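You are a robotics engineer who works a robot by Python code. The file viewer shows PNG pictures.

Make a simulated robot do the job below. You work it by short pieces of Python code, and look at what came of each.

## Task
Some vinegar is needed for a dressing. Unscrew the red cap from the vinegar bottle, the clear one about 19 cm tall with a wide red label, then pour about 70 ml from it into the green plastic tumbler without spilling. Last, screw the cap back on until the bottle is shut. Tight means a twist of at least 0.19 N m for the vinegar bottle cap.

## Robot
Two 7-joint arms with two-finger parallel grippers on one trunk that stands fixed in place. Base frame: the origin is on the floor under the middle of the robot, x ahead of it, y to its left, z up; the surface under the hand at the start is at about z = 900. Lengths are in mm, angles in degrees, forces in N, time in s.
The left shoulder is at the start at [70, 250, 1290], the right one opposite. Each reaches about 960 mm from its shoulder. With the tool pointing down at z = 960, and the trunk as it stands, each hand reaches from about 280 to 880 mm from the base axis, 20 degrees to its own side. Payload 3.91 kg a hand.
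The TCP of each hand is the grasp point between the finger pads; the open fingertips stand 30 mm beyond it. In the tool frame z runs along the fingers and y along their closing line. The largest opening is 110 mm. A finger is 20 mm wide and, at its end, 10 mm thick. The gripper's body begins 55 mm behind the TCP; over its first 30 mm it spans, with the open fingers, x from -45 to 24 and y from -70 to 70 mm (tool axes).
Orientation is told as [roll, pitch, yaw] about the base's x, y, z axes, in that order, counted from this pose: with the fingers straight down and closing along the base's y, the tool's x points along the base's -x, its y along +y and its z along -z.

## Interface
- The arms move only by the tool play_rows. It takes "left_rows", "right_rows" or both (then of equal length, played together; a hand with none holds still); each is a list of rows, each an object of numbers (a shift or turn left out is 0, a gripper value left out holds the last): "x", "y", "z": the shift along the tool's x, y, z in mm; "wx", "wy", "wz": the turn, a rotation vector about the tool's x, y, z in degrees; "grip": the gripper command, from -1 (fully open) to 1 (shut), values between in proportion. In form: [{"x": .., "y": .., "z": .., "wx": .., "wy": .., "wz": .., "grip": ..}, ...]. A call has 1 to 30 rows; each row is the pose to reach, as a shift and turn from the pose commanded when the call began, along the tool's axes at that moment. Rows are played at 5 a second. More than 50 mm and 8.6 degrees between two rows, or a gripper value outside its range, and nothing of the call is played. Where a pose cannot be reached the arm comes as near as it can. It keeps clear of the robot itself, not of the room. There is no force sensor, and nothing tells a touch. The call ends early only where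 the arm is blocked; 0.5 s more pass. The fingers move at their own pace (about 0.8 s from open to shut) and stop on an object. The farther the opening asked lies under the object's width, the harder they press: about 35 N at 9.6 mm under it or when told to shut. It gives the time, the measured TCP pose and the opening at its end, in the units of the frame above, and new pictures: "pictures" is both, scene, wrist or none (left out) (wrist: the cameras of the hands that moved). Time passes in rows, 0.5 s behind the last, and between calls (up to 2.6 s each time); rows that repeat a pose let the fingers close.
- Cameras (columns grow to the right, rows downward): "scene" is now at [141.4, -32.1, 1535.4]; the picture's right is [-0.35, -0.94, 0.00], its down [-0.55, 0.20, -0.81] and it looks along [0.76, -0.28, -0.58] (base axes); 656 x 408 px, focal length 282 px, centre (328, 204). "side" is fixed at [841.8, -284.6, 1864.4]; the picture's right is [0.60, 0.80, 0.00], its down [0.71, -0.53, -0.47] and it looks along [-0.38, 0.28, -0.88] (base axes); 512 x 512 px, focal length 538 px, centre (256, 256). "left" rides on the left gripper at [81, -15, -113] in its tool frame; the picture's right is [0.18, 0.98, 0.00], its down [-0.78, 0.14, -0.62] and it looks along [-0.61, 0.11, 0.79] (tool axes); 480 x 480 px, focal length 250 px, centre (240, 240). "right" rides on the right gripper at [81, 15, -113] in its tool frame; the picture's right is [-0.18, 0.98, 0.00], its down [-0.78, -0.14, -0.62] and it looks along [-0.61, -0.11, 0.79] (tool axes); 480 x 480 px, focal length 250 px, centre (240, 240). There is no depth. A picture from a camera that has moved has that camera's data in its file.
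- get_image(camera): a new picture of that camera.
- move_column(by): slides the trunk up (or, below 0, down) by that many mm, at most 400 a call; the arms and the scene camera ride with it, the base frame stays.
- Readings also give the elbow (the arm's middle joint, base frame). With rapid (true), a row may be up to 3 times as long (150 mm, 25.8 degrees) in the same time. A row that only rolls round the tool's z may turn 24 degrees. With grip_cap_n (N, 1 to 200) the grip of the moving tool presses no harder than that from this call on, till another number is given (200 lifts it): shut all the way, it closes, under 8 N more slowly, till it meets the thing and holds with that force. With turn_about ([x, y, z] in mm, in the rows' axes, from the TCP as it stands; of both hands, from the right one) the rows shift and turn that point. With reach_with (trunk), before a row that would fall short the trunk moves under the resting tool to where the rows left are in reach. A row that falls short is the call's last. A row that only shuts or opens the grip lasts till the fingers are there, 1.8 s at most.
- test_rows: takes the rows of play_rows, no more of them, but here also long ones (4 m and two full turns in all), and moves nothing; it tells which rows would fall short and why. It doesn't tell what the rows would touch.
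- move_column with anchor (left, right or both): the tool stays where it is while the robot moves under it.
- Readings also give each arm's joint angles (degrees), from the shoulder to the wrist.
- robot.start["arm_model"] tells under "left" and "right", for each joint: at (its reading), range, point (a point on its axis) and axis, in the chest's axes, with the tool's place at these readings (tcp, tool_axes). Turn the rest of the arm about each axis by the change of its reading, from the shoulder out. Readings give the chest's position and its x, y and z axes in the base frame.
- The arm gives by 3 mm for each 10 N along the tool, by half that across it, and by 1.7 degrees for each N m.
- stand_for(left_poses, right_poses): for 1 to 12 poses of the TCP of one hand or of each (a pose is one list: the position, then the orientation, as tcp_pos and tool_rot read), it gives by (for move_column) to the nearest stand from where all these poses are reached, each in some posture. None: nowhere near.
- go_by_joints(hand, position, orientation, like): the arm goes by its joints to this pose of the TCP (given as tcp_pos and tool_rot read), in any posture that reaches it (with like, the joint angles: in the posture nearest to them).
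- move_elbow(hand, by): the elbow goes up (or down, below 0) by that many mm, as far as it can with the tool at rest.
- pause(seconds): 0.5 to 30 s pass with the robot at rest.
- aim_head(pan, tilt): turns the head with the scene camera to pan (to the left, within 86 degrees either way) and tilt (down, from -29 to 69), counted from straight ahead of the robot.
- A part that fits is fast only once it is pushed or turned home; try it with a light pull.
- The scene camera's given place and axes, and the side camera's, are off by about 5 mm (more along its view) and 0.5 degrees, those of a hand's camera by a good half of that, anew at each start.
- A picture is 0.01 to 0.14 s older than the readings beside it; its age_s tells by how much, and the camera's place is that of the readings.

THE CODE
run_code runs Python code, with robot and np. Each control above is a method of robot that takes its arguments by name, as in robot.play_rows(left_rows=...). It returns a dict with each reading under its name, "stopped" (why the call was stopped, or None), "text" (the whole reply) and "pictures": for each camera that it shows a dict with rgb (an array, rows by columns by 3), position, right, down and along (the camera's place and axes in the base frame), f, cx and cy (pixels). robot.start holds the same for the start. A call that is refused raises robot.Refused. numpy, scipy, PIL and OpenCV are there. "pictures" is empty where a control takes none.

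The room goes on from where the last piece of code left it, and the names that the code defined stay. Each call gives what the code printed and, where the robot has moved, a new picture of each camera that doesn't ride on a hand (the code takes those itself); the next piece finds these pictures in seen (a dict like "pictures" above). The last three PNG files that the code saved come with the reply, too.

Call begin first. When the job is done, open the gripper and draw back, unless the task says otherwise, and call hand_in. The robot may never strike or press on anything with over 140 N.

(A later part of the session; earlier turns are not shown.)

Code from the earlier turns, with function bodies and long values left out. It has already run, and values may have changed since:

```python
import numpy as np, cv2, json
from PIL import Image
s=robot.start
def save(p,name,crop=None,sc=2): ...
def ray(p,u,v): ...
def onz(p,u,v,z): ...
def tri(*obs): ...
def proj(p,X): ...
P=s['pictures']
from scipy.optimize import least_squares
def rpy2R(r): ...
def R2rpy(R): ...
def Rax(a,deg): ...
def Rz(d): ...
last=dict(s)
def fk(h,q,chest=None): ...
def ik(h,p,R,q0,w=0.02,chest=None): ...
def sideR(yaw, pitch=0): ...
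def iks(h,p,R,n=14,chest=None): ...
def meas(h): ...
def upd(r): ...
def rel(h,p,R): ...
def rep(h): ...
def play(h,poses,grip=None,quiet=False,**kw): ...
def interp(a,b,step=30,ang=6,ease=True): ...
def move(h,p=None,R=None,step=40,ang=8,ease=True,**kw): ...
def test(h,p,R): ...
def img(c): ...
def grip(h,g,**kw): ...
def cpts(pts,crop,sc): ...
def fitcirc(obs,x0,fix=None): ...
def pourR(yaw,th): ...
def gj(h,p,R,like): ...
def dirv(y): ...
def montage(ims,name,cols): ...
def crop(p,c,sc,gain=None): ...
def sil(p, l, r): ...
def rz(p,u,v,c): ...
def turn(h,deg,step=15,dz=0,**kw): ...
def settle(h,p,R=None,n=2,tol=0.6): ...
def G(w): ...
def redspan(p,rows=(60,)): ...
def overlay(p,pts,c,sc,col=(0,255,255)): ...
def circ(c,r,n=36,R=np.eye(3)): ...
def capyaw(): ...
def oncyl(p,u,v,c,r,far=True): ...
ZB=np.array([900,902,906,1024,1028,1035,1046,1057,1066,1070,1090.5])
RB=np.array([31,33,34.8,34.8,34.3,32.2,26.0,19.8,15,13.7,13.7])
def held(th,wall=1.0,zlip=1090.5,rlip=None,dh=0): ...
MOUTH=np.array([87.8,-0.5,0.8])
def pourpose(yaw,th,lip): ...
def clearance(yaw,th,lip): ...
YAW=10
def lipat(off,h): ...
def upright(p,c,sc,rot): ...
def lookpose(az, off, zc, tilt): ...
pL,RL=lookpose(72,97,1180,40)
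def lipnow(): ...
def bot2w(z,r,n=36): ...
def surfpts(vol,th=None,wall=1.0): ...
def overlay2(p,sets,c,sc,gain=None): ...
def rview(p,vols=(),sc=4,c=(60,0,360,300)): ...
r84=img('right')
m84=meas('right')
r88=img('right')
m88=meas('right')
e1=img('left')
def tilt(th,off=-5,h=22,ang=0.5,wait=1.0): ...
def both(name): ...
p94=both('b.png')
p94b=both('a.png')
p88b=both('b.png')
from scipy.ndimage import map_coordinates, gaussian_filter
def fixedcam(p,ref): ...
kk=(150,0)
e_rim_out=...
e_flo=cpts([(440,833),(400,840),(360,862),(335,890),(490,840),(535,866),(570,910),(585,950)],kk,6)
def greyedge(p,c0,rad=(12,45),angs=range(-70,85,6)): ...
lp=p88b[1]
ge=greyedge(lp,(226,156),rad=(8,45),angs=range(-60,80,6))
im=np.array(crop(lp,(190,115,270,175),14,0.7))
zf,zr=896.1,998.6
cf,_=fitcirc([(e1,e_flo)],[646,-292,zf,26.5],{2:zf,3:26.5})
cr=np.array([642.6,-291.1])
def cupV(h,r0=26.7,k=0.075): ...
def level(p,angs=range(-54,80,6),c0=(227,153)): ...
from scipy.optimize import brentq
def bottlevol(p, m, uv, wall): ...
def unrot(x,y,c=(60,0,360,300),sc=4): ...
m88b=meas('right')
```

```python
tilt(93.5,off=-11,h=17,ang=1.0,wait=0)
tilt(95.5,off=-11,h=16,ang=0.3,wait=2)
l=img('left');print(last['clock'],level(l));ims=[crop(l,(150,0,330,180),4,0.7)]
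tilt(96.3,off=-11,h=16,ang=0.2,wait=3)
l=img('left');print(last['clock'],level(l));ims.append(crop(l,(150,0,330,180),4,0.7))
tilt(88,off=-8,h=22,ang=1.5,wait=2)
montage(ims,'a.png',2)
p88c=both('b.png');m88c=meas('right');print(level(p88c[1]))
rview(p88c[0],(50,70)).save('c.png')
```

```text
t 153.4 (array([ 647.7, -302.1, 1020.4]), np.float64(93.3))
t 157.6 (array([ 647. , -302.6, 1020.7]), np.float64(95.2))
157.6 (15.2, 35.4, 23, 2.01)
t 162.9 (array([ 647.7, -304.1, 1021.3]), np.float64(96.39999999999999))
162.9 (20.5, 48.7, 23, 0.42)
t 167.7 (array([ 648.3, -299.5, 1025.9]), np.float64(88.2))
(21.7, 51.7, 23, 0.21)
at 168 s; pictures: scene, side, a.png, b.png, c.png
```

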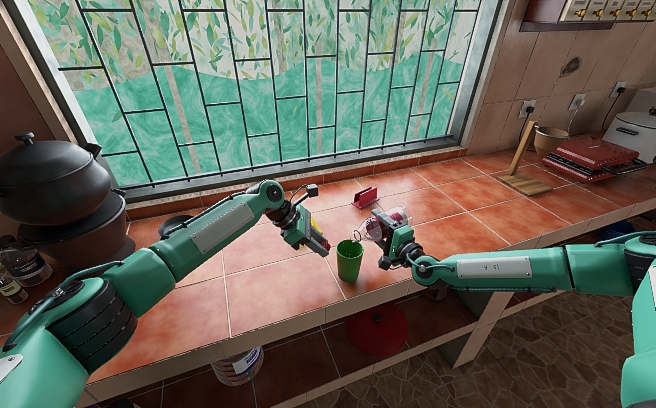

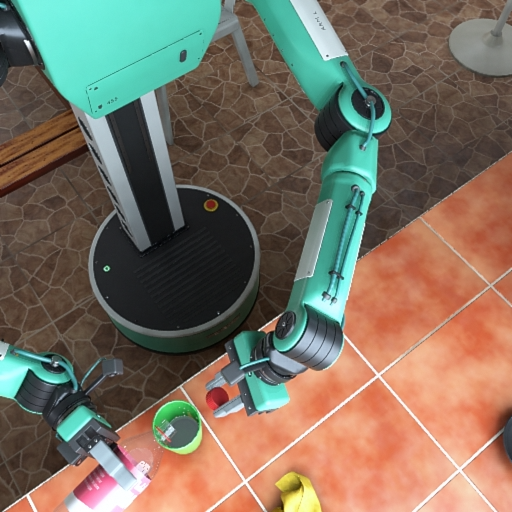

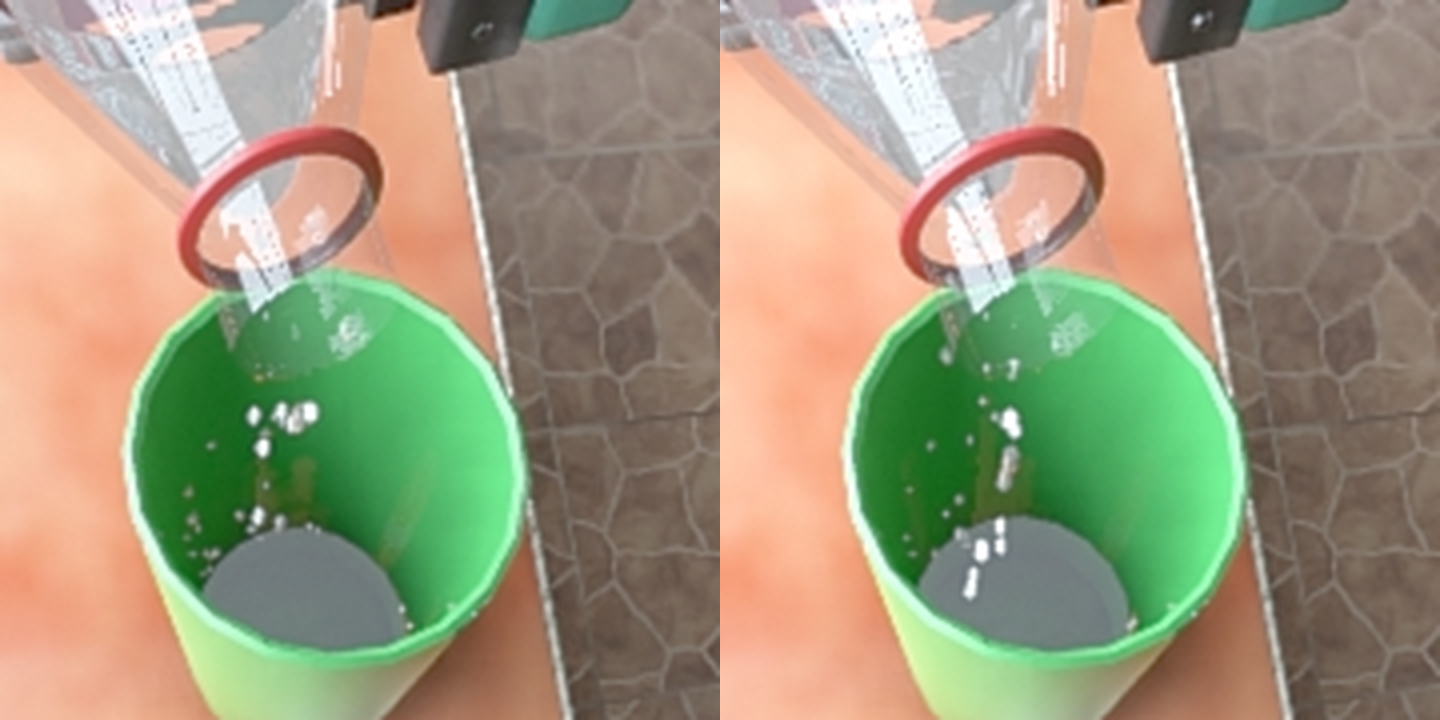

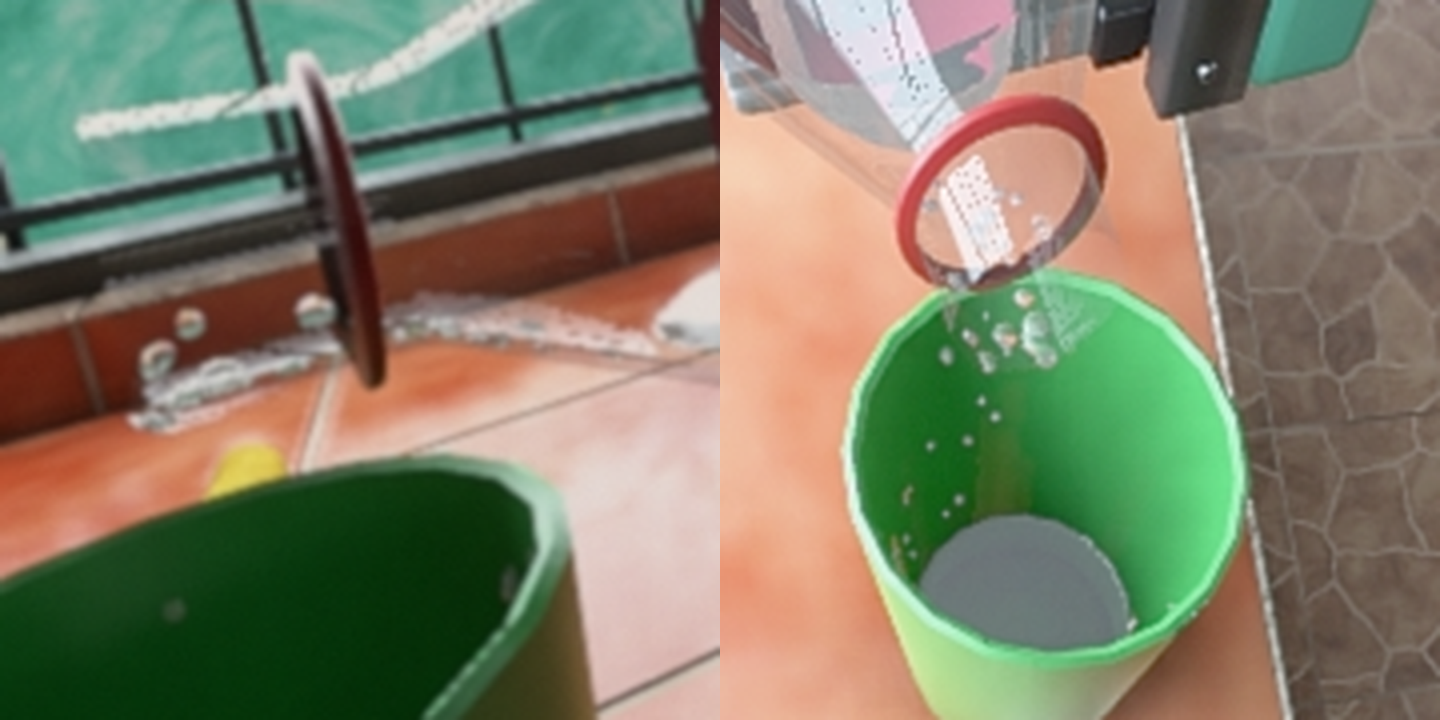

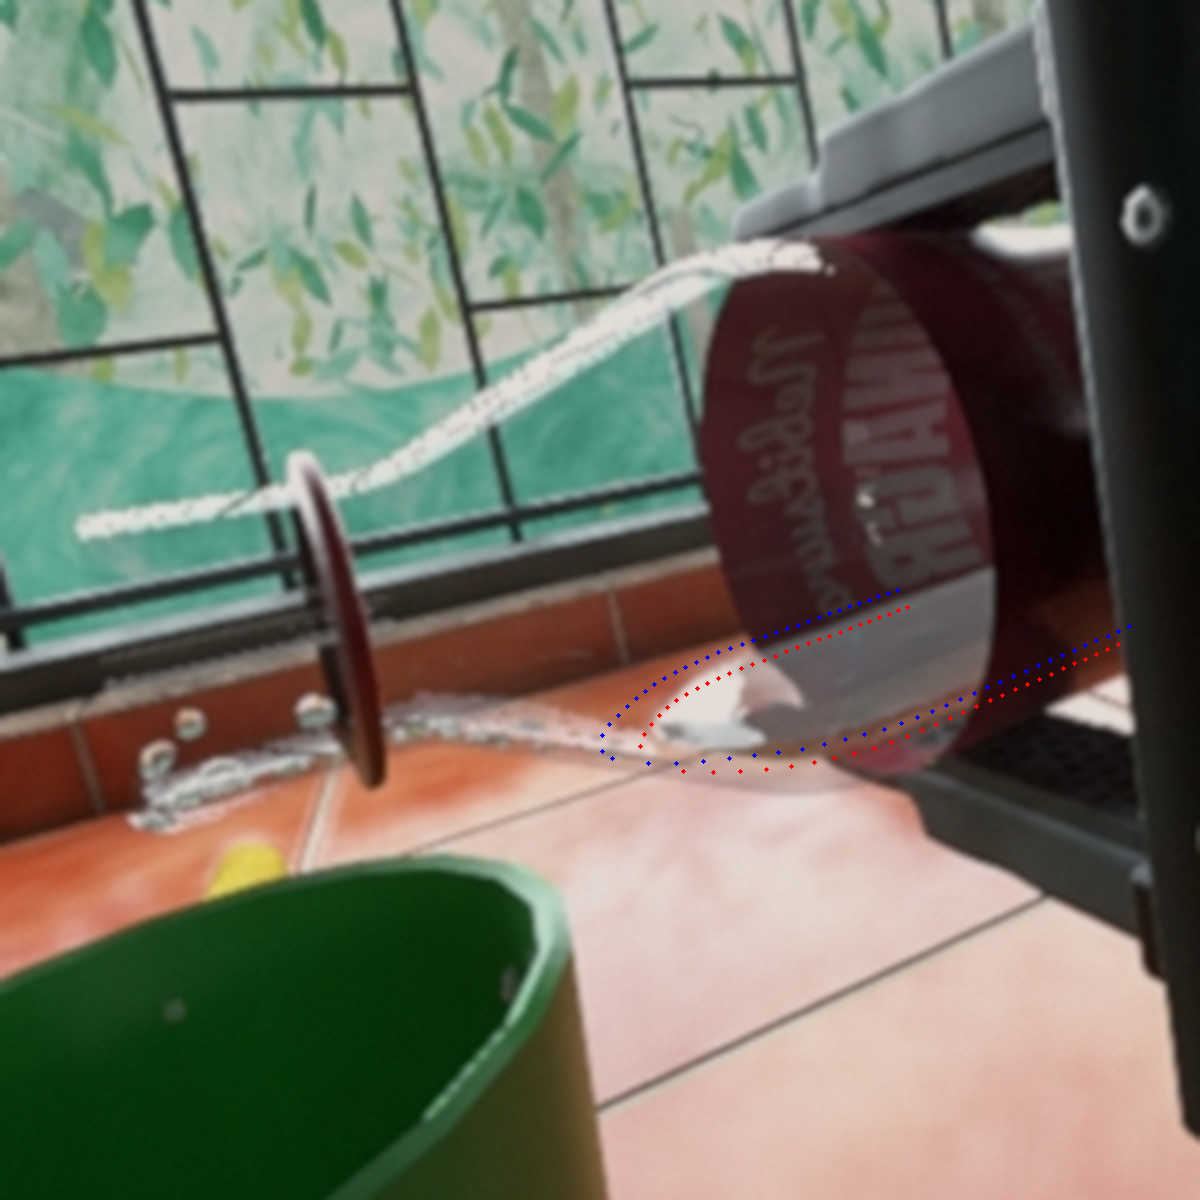

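```python
upd(robot.pause(seconds=4))
rs=[img('right')];upd(robot.pause(seconds=0.7));rs.append(img('right'));m88c=meas('right');print(lipnow())
def zoomb(p):
    return crop(p,(180,140,240,260),10,0.7).rotate(90,expand=True)
montage([zoomb(r88),zoomb(p88b[0])],'a.png',1);montage([zoomb(rs[0]),zoomb(rs[1])],'b.png',1)
l=img('left');print(level(l))
```

```text
(array([ 648.3, -299.5, 1025.9]), np.float64(88.2))
(21.7, 51.5, 23, 0.21)
at 172 s; pictures: scene, side, a.png, b.png
```

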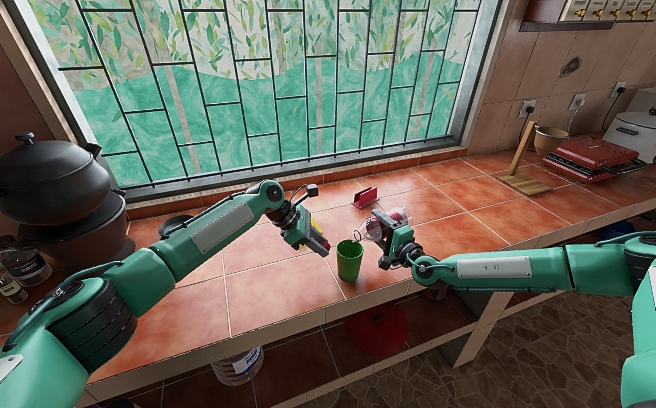

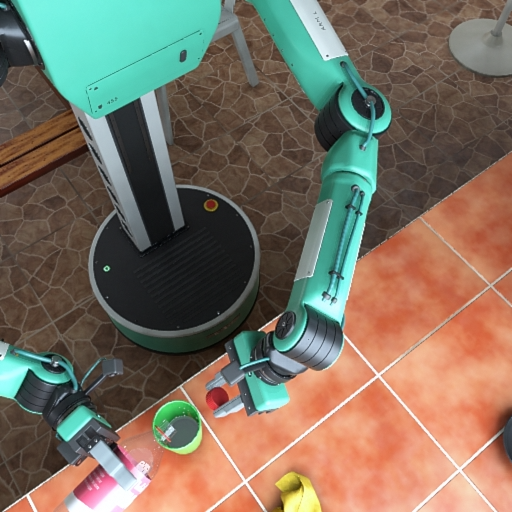

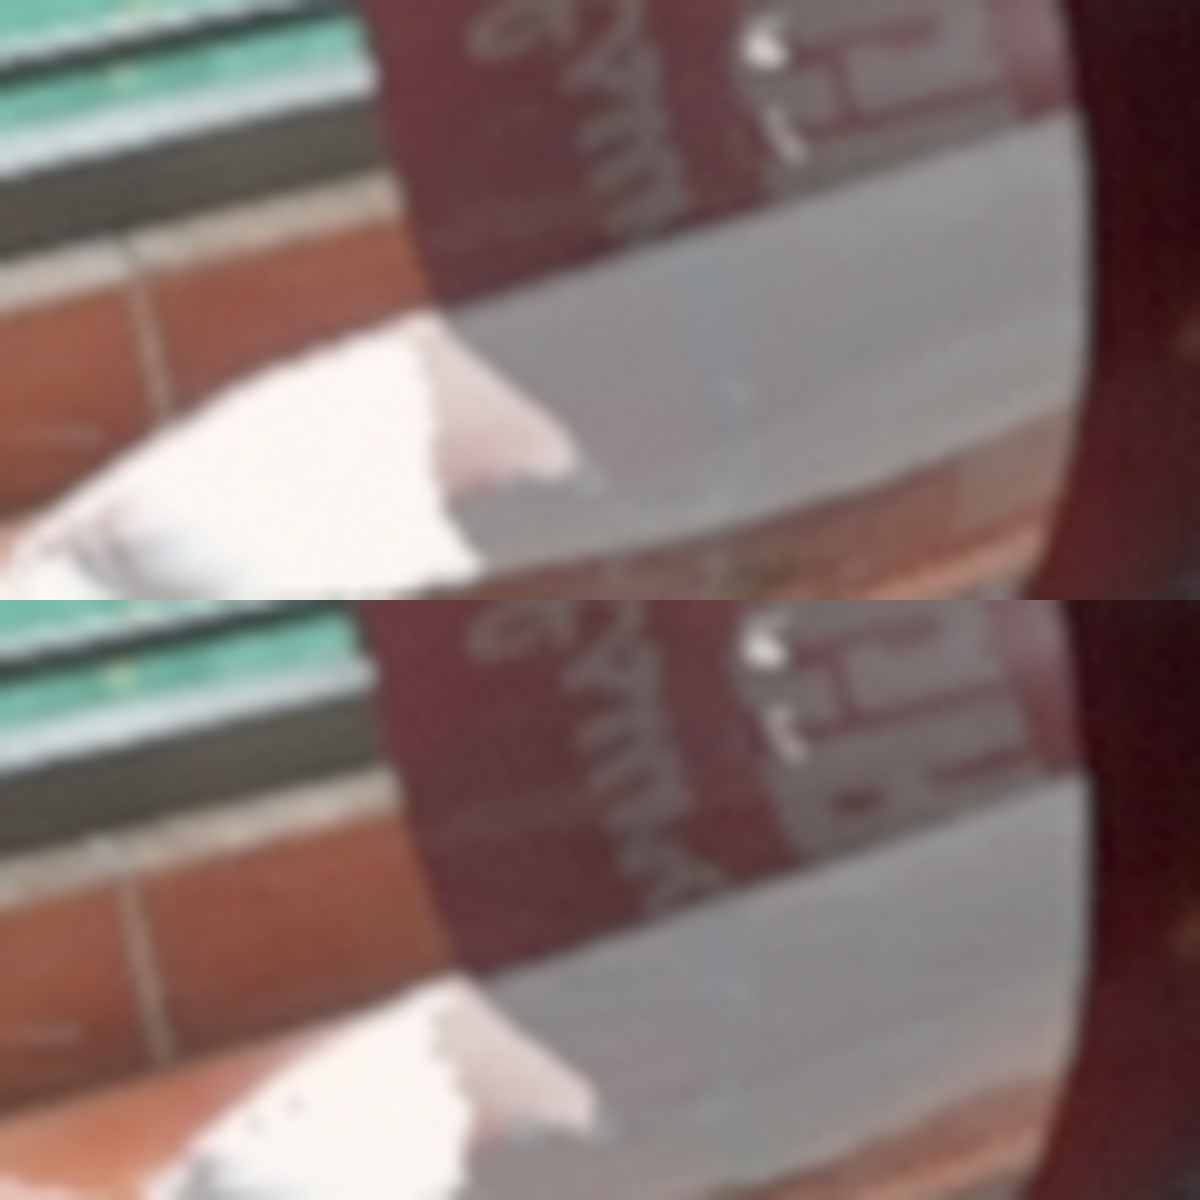

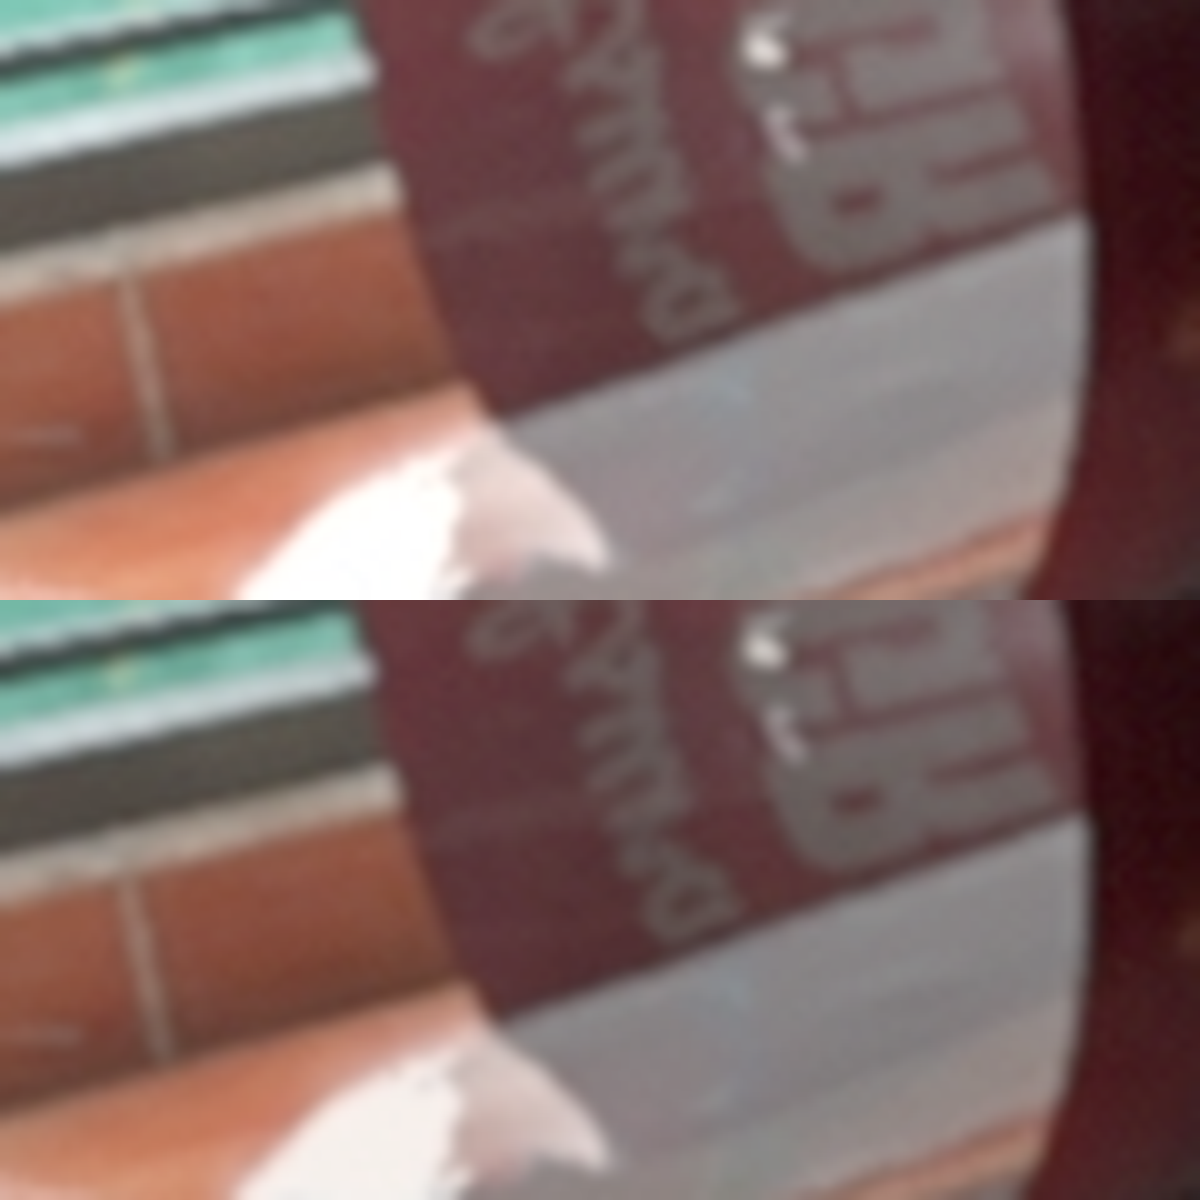

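```python
def zb(x,y): return (240-y/10,140+x/10)
def wallpt(p,m,uv,wall,far=True):
    pm,Rm=m;o,d=ray(p,*uv);o=Rm.T@(o-pm)-MOUTH;d=Rm.T@d
    def g(t):
        X=o+t*d;return np.hypot(X[1],X[2])-(np.interp(X[0]+1090.5,ZB,RB)-wall)
    t0=-(o[1]*d[1]+o[2]*d[2])/(d[1]**2+d[2]**2)
    try: X=o+(brentq(g,t0,t0+100) if far else brentq(g,t0-60,t0))*d
    except Exception: return None
    return np.r_[X,(Rm@X)[2]]
for wall in (0,1,2,3,4,5):
    print(wall,[wallpt(r88,m88,zb(*q),wall)[3].round(1) for q in [(450,313),(760,210),(1075,110)]],[wallpt(r88,m88,zb(*q),wall,False) for q in [(480,578),(760,520),(1080,400)]])
for wall in (1,2,3,4):
    print(wall,[[bottlevol(p,m,zb(*q),wall) for q in qs] for p,m,qs in [(r88,m88,[(450,313),(760,210),(1075,110)]),(p88b[0],m88b,[(475,380),(760,282),(1085,172)]),(rs[1],m88c,[(500,420),(760,325),(1085,213)])]])
```

```text
0 [np.float64(-17.9), np.float64(-17.7), np.float64(-17.9)] [array([-46.9, -13.8, -23.6, -15.5]), array([-56.4, -13.5, -29.5, -15.4]), array([-70.9, -12.3, -32.6, -14.7])]
1 [np.float64(-17.6), np.float64(-17.5), np.float64(-17.6)] [array([-47.4, -14.2, -22.5, -15.8]), array([-57. , -13.8, -28.5, -15.8]), array([-71.9, -12.7, -31.3, -15.2])]
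2 [np.float64(-17.4), np.float64(-17.3), np.float64(-17.4)] [array([-47.9, -14.6, -21.4, -16.2]), array([-57.7, -14.2, -27.4, -16.2]), array([-72.9, -13.1, -30. , -15.7])]
3 [np.float64(-17.2), np.float64(-17.0), np.float64(-17.2)] [array([-48.4, -14.9, -20.3, -16.6]), array([-58.3, -14.6, -26.3, -16.7]), array([-73.9, -13.6, -28.7, -16.2])]
4 [np.float64(-16.9), np.float64(-16.8), np.float64(-16.9)] [array([-48.9, -15.3, -19.1, -17.1]), array([-59. , -15. , -25.1, -17.1]), array([-75. , -14.1, -27.4, -16.7])]
5 [np.float64(-16.7), np.float64(-16.6), np.float64(-16.7)] [array([-49.5, -15.8, -17.9, -17.5]), array([-59.7, -15.4, -23.9, -17.5]), array([-76.1, -14.6, -26. , -17.3])]
1 [[129.2, 130.3, 129.0], [94.3, 94.6, 94.1], [61.5, 62.1, 60.3]]
2 [[120.0, 121.1, 119.8], [86.7, 87.0, 86.5], [55.6, 56.2, 54.4]]
3 [[111.2, 112.2, 111.0], [79.5, 79.7, 79.2], [50.0, 50.5, 48.8]]
4 [[102.7, 103.7, 102.5], [72.6, 72.8, 72.3], [44.8, 45.2, 43.6]]
at 172 s; pictures: none, as the robot has not moved
```

```python
def camtool(p,m):
    pm,Rm=m;return dict(position=Rm.T@(p['position']-pm),right=Rm.T@p['right'],down=Rm.T@p['down'],along=Rm.T@p['along'],f=p['f'],cx=p['cx'],cy=p['cy'])
for nm,p,m in [('start',P['right'],(np.array(s['right_tcp_pos']),rpy2R(s['right_tool_rot']))),('r84',r84,m84),('r88',r88,m88),('88b',p88b[0],m88b),('88c',rs[1],m88c)]:
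    ct=camtool(p,m);print(nm,ct['position'],np.round(ct['along'],4).tolist(),np.round(ct['right'],4).tolist())
CT=camtool(P['right'],(np.array(s['right_tcp_pos']),rpy2R(s['right_tool_rot'])))
def bv(uv,th,wall):
    R=pourR(0,th);q=dict(CT)
    for k_ in ('position','right','down','along'): q[k_]=R@CT[k_]
    return bottlevol(q,(np.zeros(3),R),uv,wall)
for wall in (1,2,3,4):
    print(wall,[[bv(zb(*q),88,wall) for q in qs] for qs in [[(450,313),(760,210),(1075,110)],[(475,380),(760,282),(1085,172)],[(500,420),(760,325),(1085,213)]]])
```

```text
start [  79.3   13.8 -113.3] [-0.6048, -0.1122, 0.7885] [-0.1807, 0.9836, 0.0014]
r84 [  79.6   16.8 -114.8] [-0.6059, -0.1099, 0.788] [-0.1801, 0.9837, -0.001]
r88 [  80.8   15.8 -113. ] [-0.6077, -0.1074, 0.7869] [-0.1775, 0.9841, -0.0028]
88b [  80.6   15.8 -112.1] [-0.6041, -0.1085, 0.7895] [-0.1774, 0.9842, -0.0004]
88c [  79.9   15.3 -114.8] [-0.6063, -0.1126, 0.7871] [-0.1793, 0.9838, 0.0025]
1 [[107.0, 107.8, 106.3], [75.3, 74.5, 72.8], [57.9, 57.8, 55.2]]
2 [[98.7, 99.5, 98.0], [68.6, 67.9, 66.2], [52.2, 52.1, 49.6]]
3 [[90.8, 91.5, 90.1], [62.3, 61.6, 60.0], [46.8, 46.8, 44.3]]
4 [[83.2, 83.9, 82.5], [56.3, 55.6, 54.0], [41.8, 41.7, 39.4]]
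at 172 s; pictures: none, as the robot has not moved
```

```python
cts=[camtool(p,m) for p,m in [(P['right'],(np.array(s['right_tcp_pos']),rpy2R(s['right_tool_rot']))),(r84,m84),(r88,m88),(p88b[0],m88b),(rs[1],m88c)]]
CT=dict(cts[0]);CT['position']=np.array([81,15,-113.])
for k_ in ('right','down','along'): v=np.mean([c_[k_] for c_ in cts],0);CT[k_]=v/np.linalg.norm(v)
lab=[(140+x/6,80+y/6) for x,y in [(160,860),(200,770),(330,660),(480,600),(680,570),(850,592),(940,655),(964,735),(935,810),(820,910),(640,985),(440,1013),(270,985),(185,925)]]
def f(x):
    out=[]
    for uv in lab:
        o,d=ray(CT,*uv);X=o+d*(x[0]-o[0])/d[0];out.append(np.hypot(X[1]-x[1],X[2]-x[2])-35.3)
    return out
r=least_squares(f,[16,0,0]);print(r.x,np.std(r.fun))
for uv in [(120+170/4,372/4),(120+509/4,298/4)]:
    o,d=ray(CT,*uv);print(o+d*(r.x[2]-o[2])/d[2])
MOUTH_old=MOUTH.copy();MOUTH=np.array([r.x[0]+71.4,r.x[1],r.x[2]])
for wall in (1,2,3,4):
    print(wall,[[bv(zb(*q),88,wall) for q in qs] for qs in [[(450,313),(760,210),(1075,110)],[(475,380),(760,282),(1085,172)],[(500,420),(760,325),(1085,213)]]])
R=pourR(0,88);q=dict(CT)
for k_ in ('position','right','down','along'): q[k_]=R@CT[k_]
for wall in (1,2,3,4):
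    print(wall,[wallpt(q,(np.zeros(3),R),zb(*a),wall)[3].round(1) for a in [(450,313),(760,210),(1075,110)]],[wallpt(q,(np.zeros(3),R),zb(*a),wall,False)[3].round(1) for a in [(480,578),(760,520),(1080,400)]])
MOUTH_fit=MOUTH.copy();MOUTH=MOUTH_old
```

```text
[16.1 -0.8  2.6] 0.19796533892365997
[ 71.5 -18.4   2.6]
[71.6 16.1  2.6]
1 [[118.6, 119.9, 118.7], [84.8, 84.3, 82.9], [66.1, 66.3, 63.8]]
2 [[109.8, 111.0, 109.9], [77.7, 77.2, 75.8], [60.0, 60.1, 57.7]]
3 [[101.4, 102.6, 101.5], [70.9, 70.4, 69.1], [54.2, 54.3, 52.0]]
4 [[93.4, 94.4, 93.4], [64.5, 64.0, 62.7], [48.7, 48.8, 46.6]]
1 [np.float64(-18.5), np.float64(-18.3), np.float64(-18.5)] [np.float64(-17.4), np.float64(-17.3), np.float64(-16.8)]
2 [np.float64(-18.2), np.float64(-18.1), np.float64(-18.2)] [np.float64(-17.8), np.float64(-17.8), np.float64(-17.3)]
3 [np.float64(-18.0), np.float64(-17.9), np.float64(-18.0)] [np.float64(-18.2), np.float64(-18.2), np.float64(-17.8)]
4 [np.float64(-17.8), np.float64(-17.6), np.float64(-17.8)] [np.float64(-18.7), np.float64(-18.7), np.float64(-18.4)]
at 172 s; pictures: none, as the robot has not moved
```

```python
tilt(95,off=-10,h=17,ang=1.0,wait=0)
th=97.3
tilt(th,off=-10,h=16,ang=0.3,wait=1)
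prev=0;ims=[]
for i in range(14):
    l=img('left');lv=level(l);print(i,th,lv)
    if i%3==0: ims.append(crop(l,(150,0,330,180),3,0.7))
    if lv[1]>=67: break
    if lv[1]-prev<1.3 and th<98.6:
        th+=0.3;tilt(th,off=-10,h=16,ang=0.3,wait=0)
    else: upd(robot.pause(seconds=0.5))
    prev=lv[1]
tilt(88,off=-8,h=22,ang=2,wait=3)
p88d=both('b.png');print(level(p88d[1]));montage(ims,'a.png',3);zoomb(p88d[0]).save('c.png')
```

```text
t 174.3 (array([ 646.5, -302.7, 1021.3]), np.float64(95.1))
t 177.8 (array([ 646.7, -301. , 1020.9]), np.float64(97.2))
0 97.3 (22.6, 54.0, 23, 0.48)
1 97.3 (23.9, 57.3, 23, 0.27)
2 97.3 (24.6, 58.9, 23, 1.27)
3 97.3 (25.0, 60.1, 23, 1.19)
t 183.1 (array([ 646.5, -302.5, 1021.4]), np.float64(97.2))
4 97.6 (25.3, 60.8, 23, 0.55)
t 184.6 (array([ 646.9, -302.2, 1021.2]), np.float64(97.7))
5 97.89999999999999 (26.0, 62.6, 23, 0.84)
6 97.89999999999999 (26.7, 64.3, 23, 0.41)
7 97.89999999999999 (27.1, 65.5, 23, 1.92)
t 188.5 (array([ 646.9, -302.3, 1021.3]), np.float64(97.7))
8 98.19999999999999 (27.4, 66.1, 23, 0.45)
t 189.9 (array([ 646.9, -302.8, 1019.8]), np.float64(98.5))
9 98.49999999999999 (28.0, 67.7, 23, 2.68)
t 195.6 (array([ 646.9, -300.5, 1026.8]), np.float64(88.2))
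(29.5, 71.6, 23, 0.28)
at 196 s; pictures: scene, side, b.png, a.png, c.png
```

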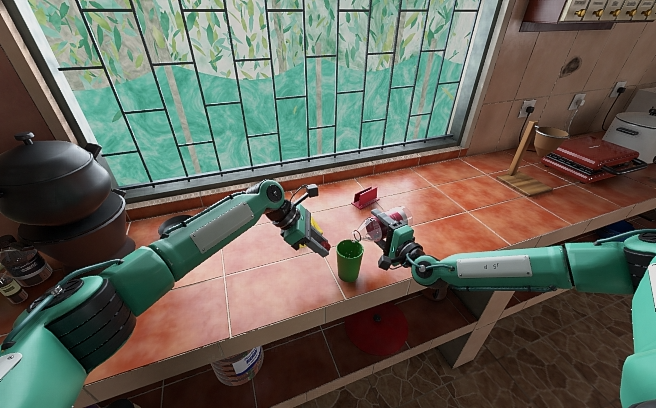

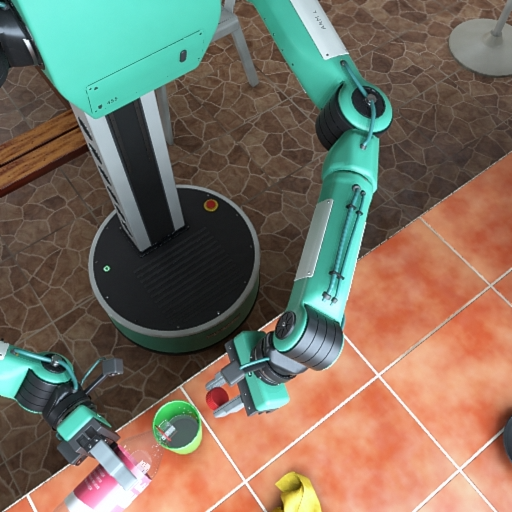

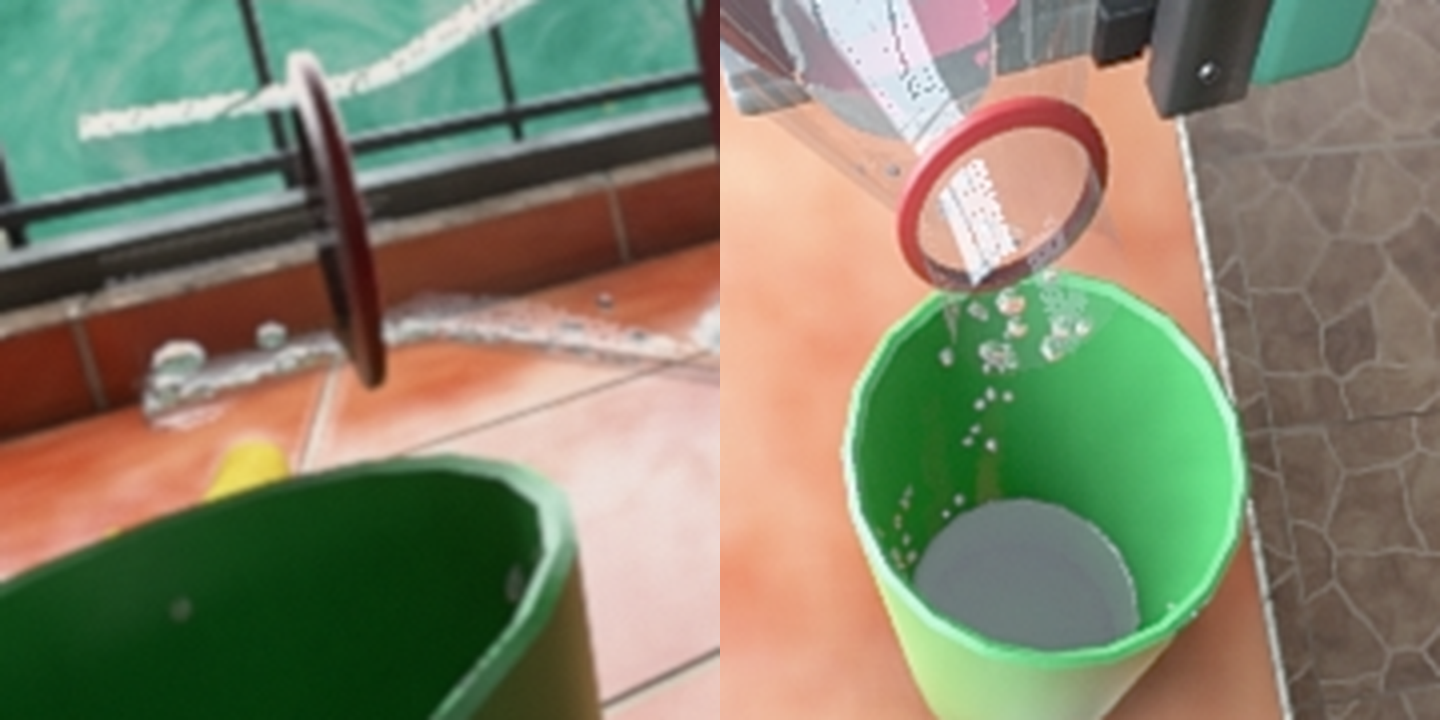

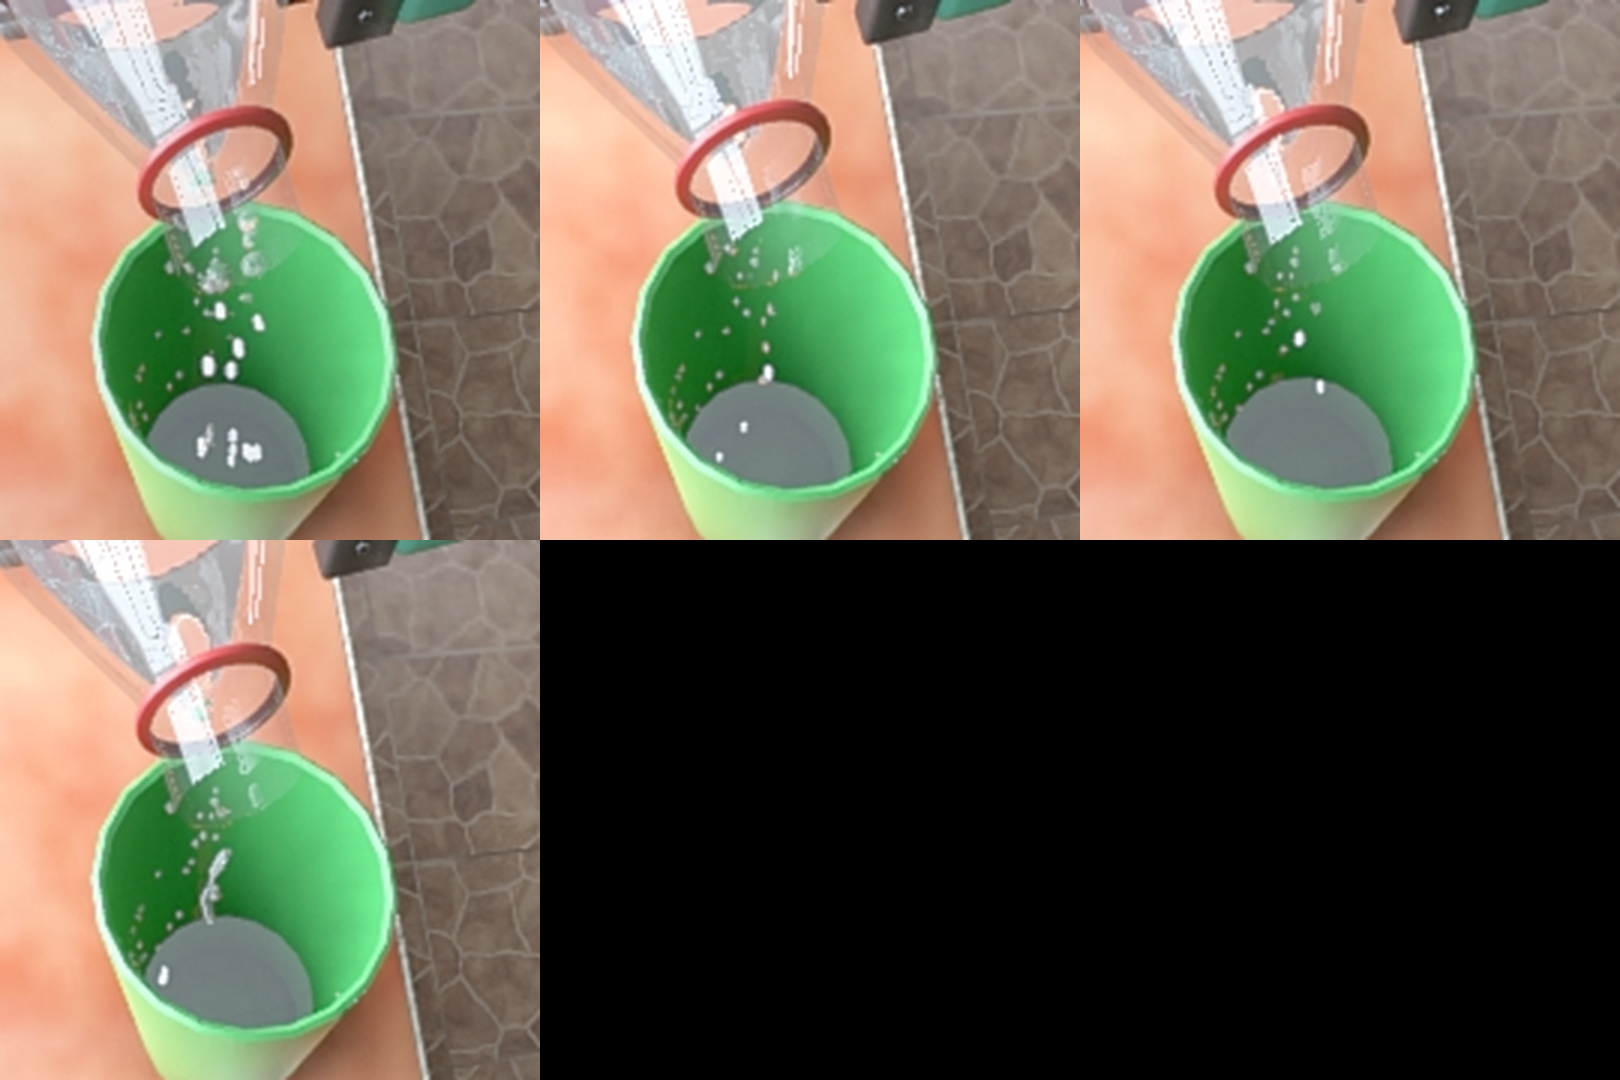

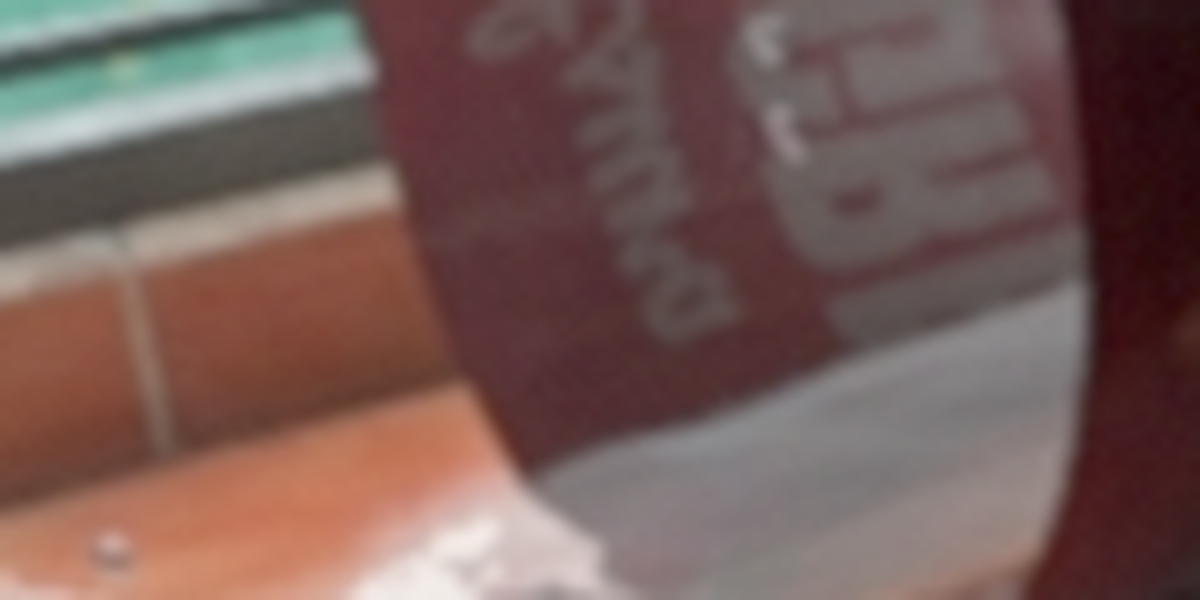

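```python
MOUTH=MOUTH_fit
print([[bv(zb(*q),88,2.7) for q in qs] for qs in [[(450,313),(760,210),(1075,110)],[(535,478),(760,392),(1085,282)]]])
MOUTH=MOUTH_old
move('right',*pourpose(YAW,76,lipat(-8,40)),step=6,ang=2);upd(robot.pause(seconds=1.5))
move('left',pL+[0,70,40],RL,step=15)
move('right',*pourpose(YAW,62,lipat(-12,75)),step=10,ang=2.5);upd(robot.pause(seconds=1.5))
move('right',*pourpose(YAW,40,lipat(-30,140)),step=15,ang=3);upd(robot.pause(seconds=1))
move('right',[662,-430,1147.],sideR(YAW),step=15,ang=4)
save(img('right'),'a.png',(100,0,380,280),3)
```

```text
[[103.9, 105.1, 104.0], [35.6, 35.2, 30.5]]
right t 197.6 pos [ 661.4 -388.5 1036. ] err [-0.6 -0.8 -0.6] rerr [0.08, 0.11, 0.02] open 68.5 q [64.5, 68.1, -100.1, 103.4, -58.6, -42.3, -118.0] elb [218.4, -613.6, 1227.8]
left t 201.3 pos [ 657.2 -135.6 1082.7] err [-1.2  0.1  1.3] rerr [0.02, 0.07, -0.16] open 32.5 q [76.5, 6.0, -77.8, 62.3, 106.5, -70.1, 121.0] elb [459.7, 272.3, 1218.0]
right t 203.6 pos [ 661.5 -386.6 1049.7] err [-0.4  0.5 -0.7] rerr [0.1, 0.02, 0.0] open 68.5 q [63.3, 69.0, -97.1, 104.7, -57.2, -41.0, -106.1] elb [216.4, -618.0, 1230.3]
right t 207.7 pos [ 661.5 -387.2 1085.8] err [-0.5  0.9 -0.2] rerr [-0.09, -0.08, 0.02] open 68.5 q [63.0, 71.4, -92.0, 107.9, -52.0, -37.7, -89.6] elb [200.5, -622.1, 1240.1]
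right t 211.9 pos [ 662.  -428.6 1147.3] err [0.  1.4 0.3] rerr [-0.29, -0.08, 0.1] open 68.5 q [61.2, 77.7, -81.5, 109.3, -46.9, -28.0, -52.7] elb [163.5, -634.7, 1258.3]
at 212 s; pictures: scene, side, a.png
```

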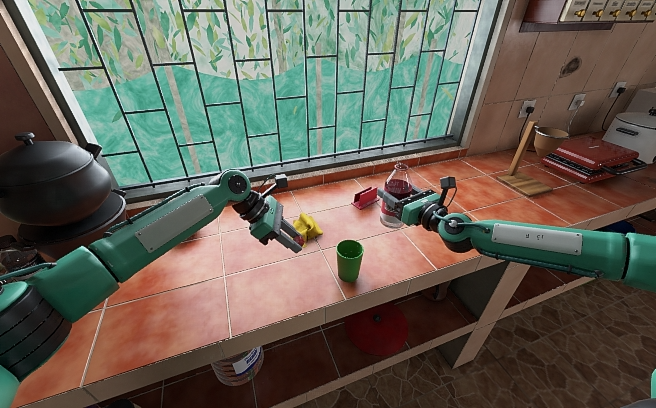

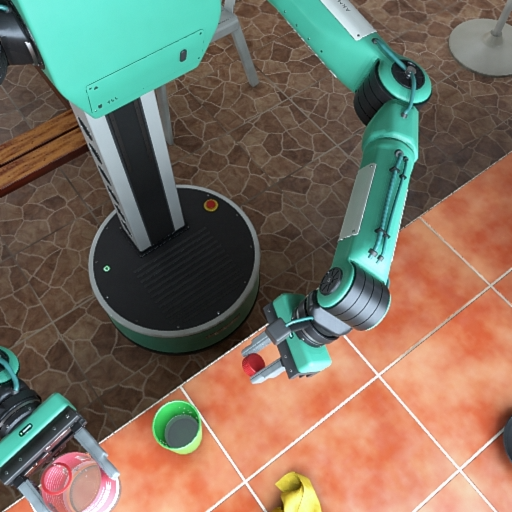

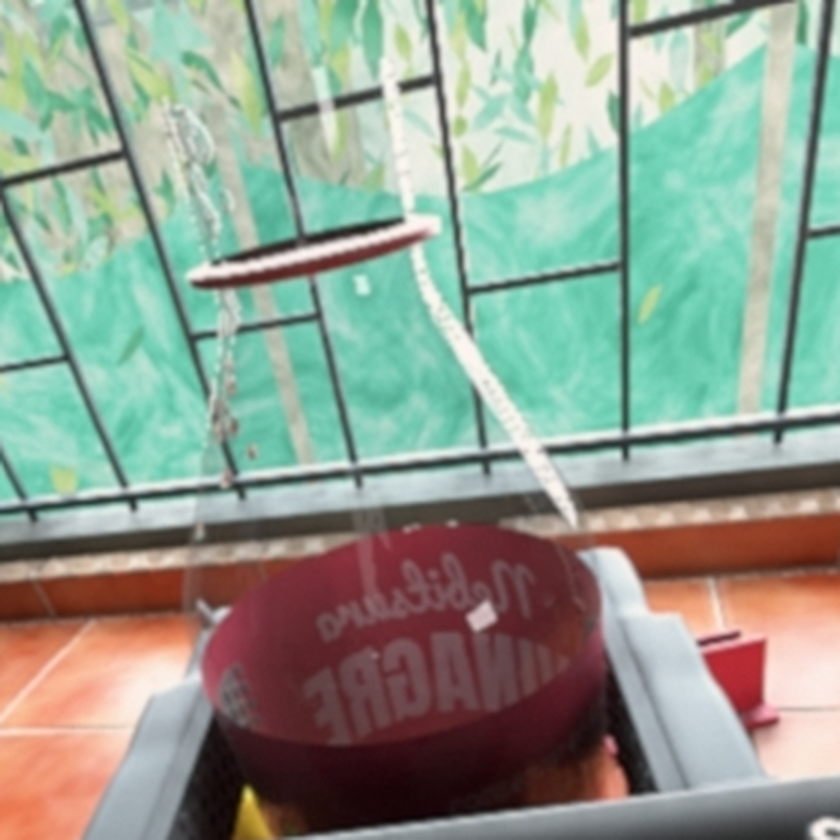

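```python
move('left',*lookpose(72,25,1205,25),step=15,ang=4);upd(robot.pause(seconds=0.5))
t1=img('left');save(t1,'a.png',(90,0,390,240),4)
crop(seen['side'],(110,370,250,490),7).save('b.png')
```

```text
left t 214.4 pos [ 646.1 -238.9 1067.9] err [-1.3  0.8 -0.5] rerr [-0.0, -0.0, -0.1] open 32.5 q [81.9, -12.7, -85.5, 45.2, 99.8, -73.1, 126.4] elb [452.3, 145.5, 1253.8]
at 215 s; pictures: scene, side, a.png, b.png
```

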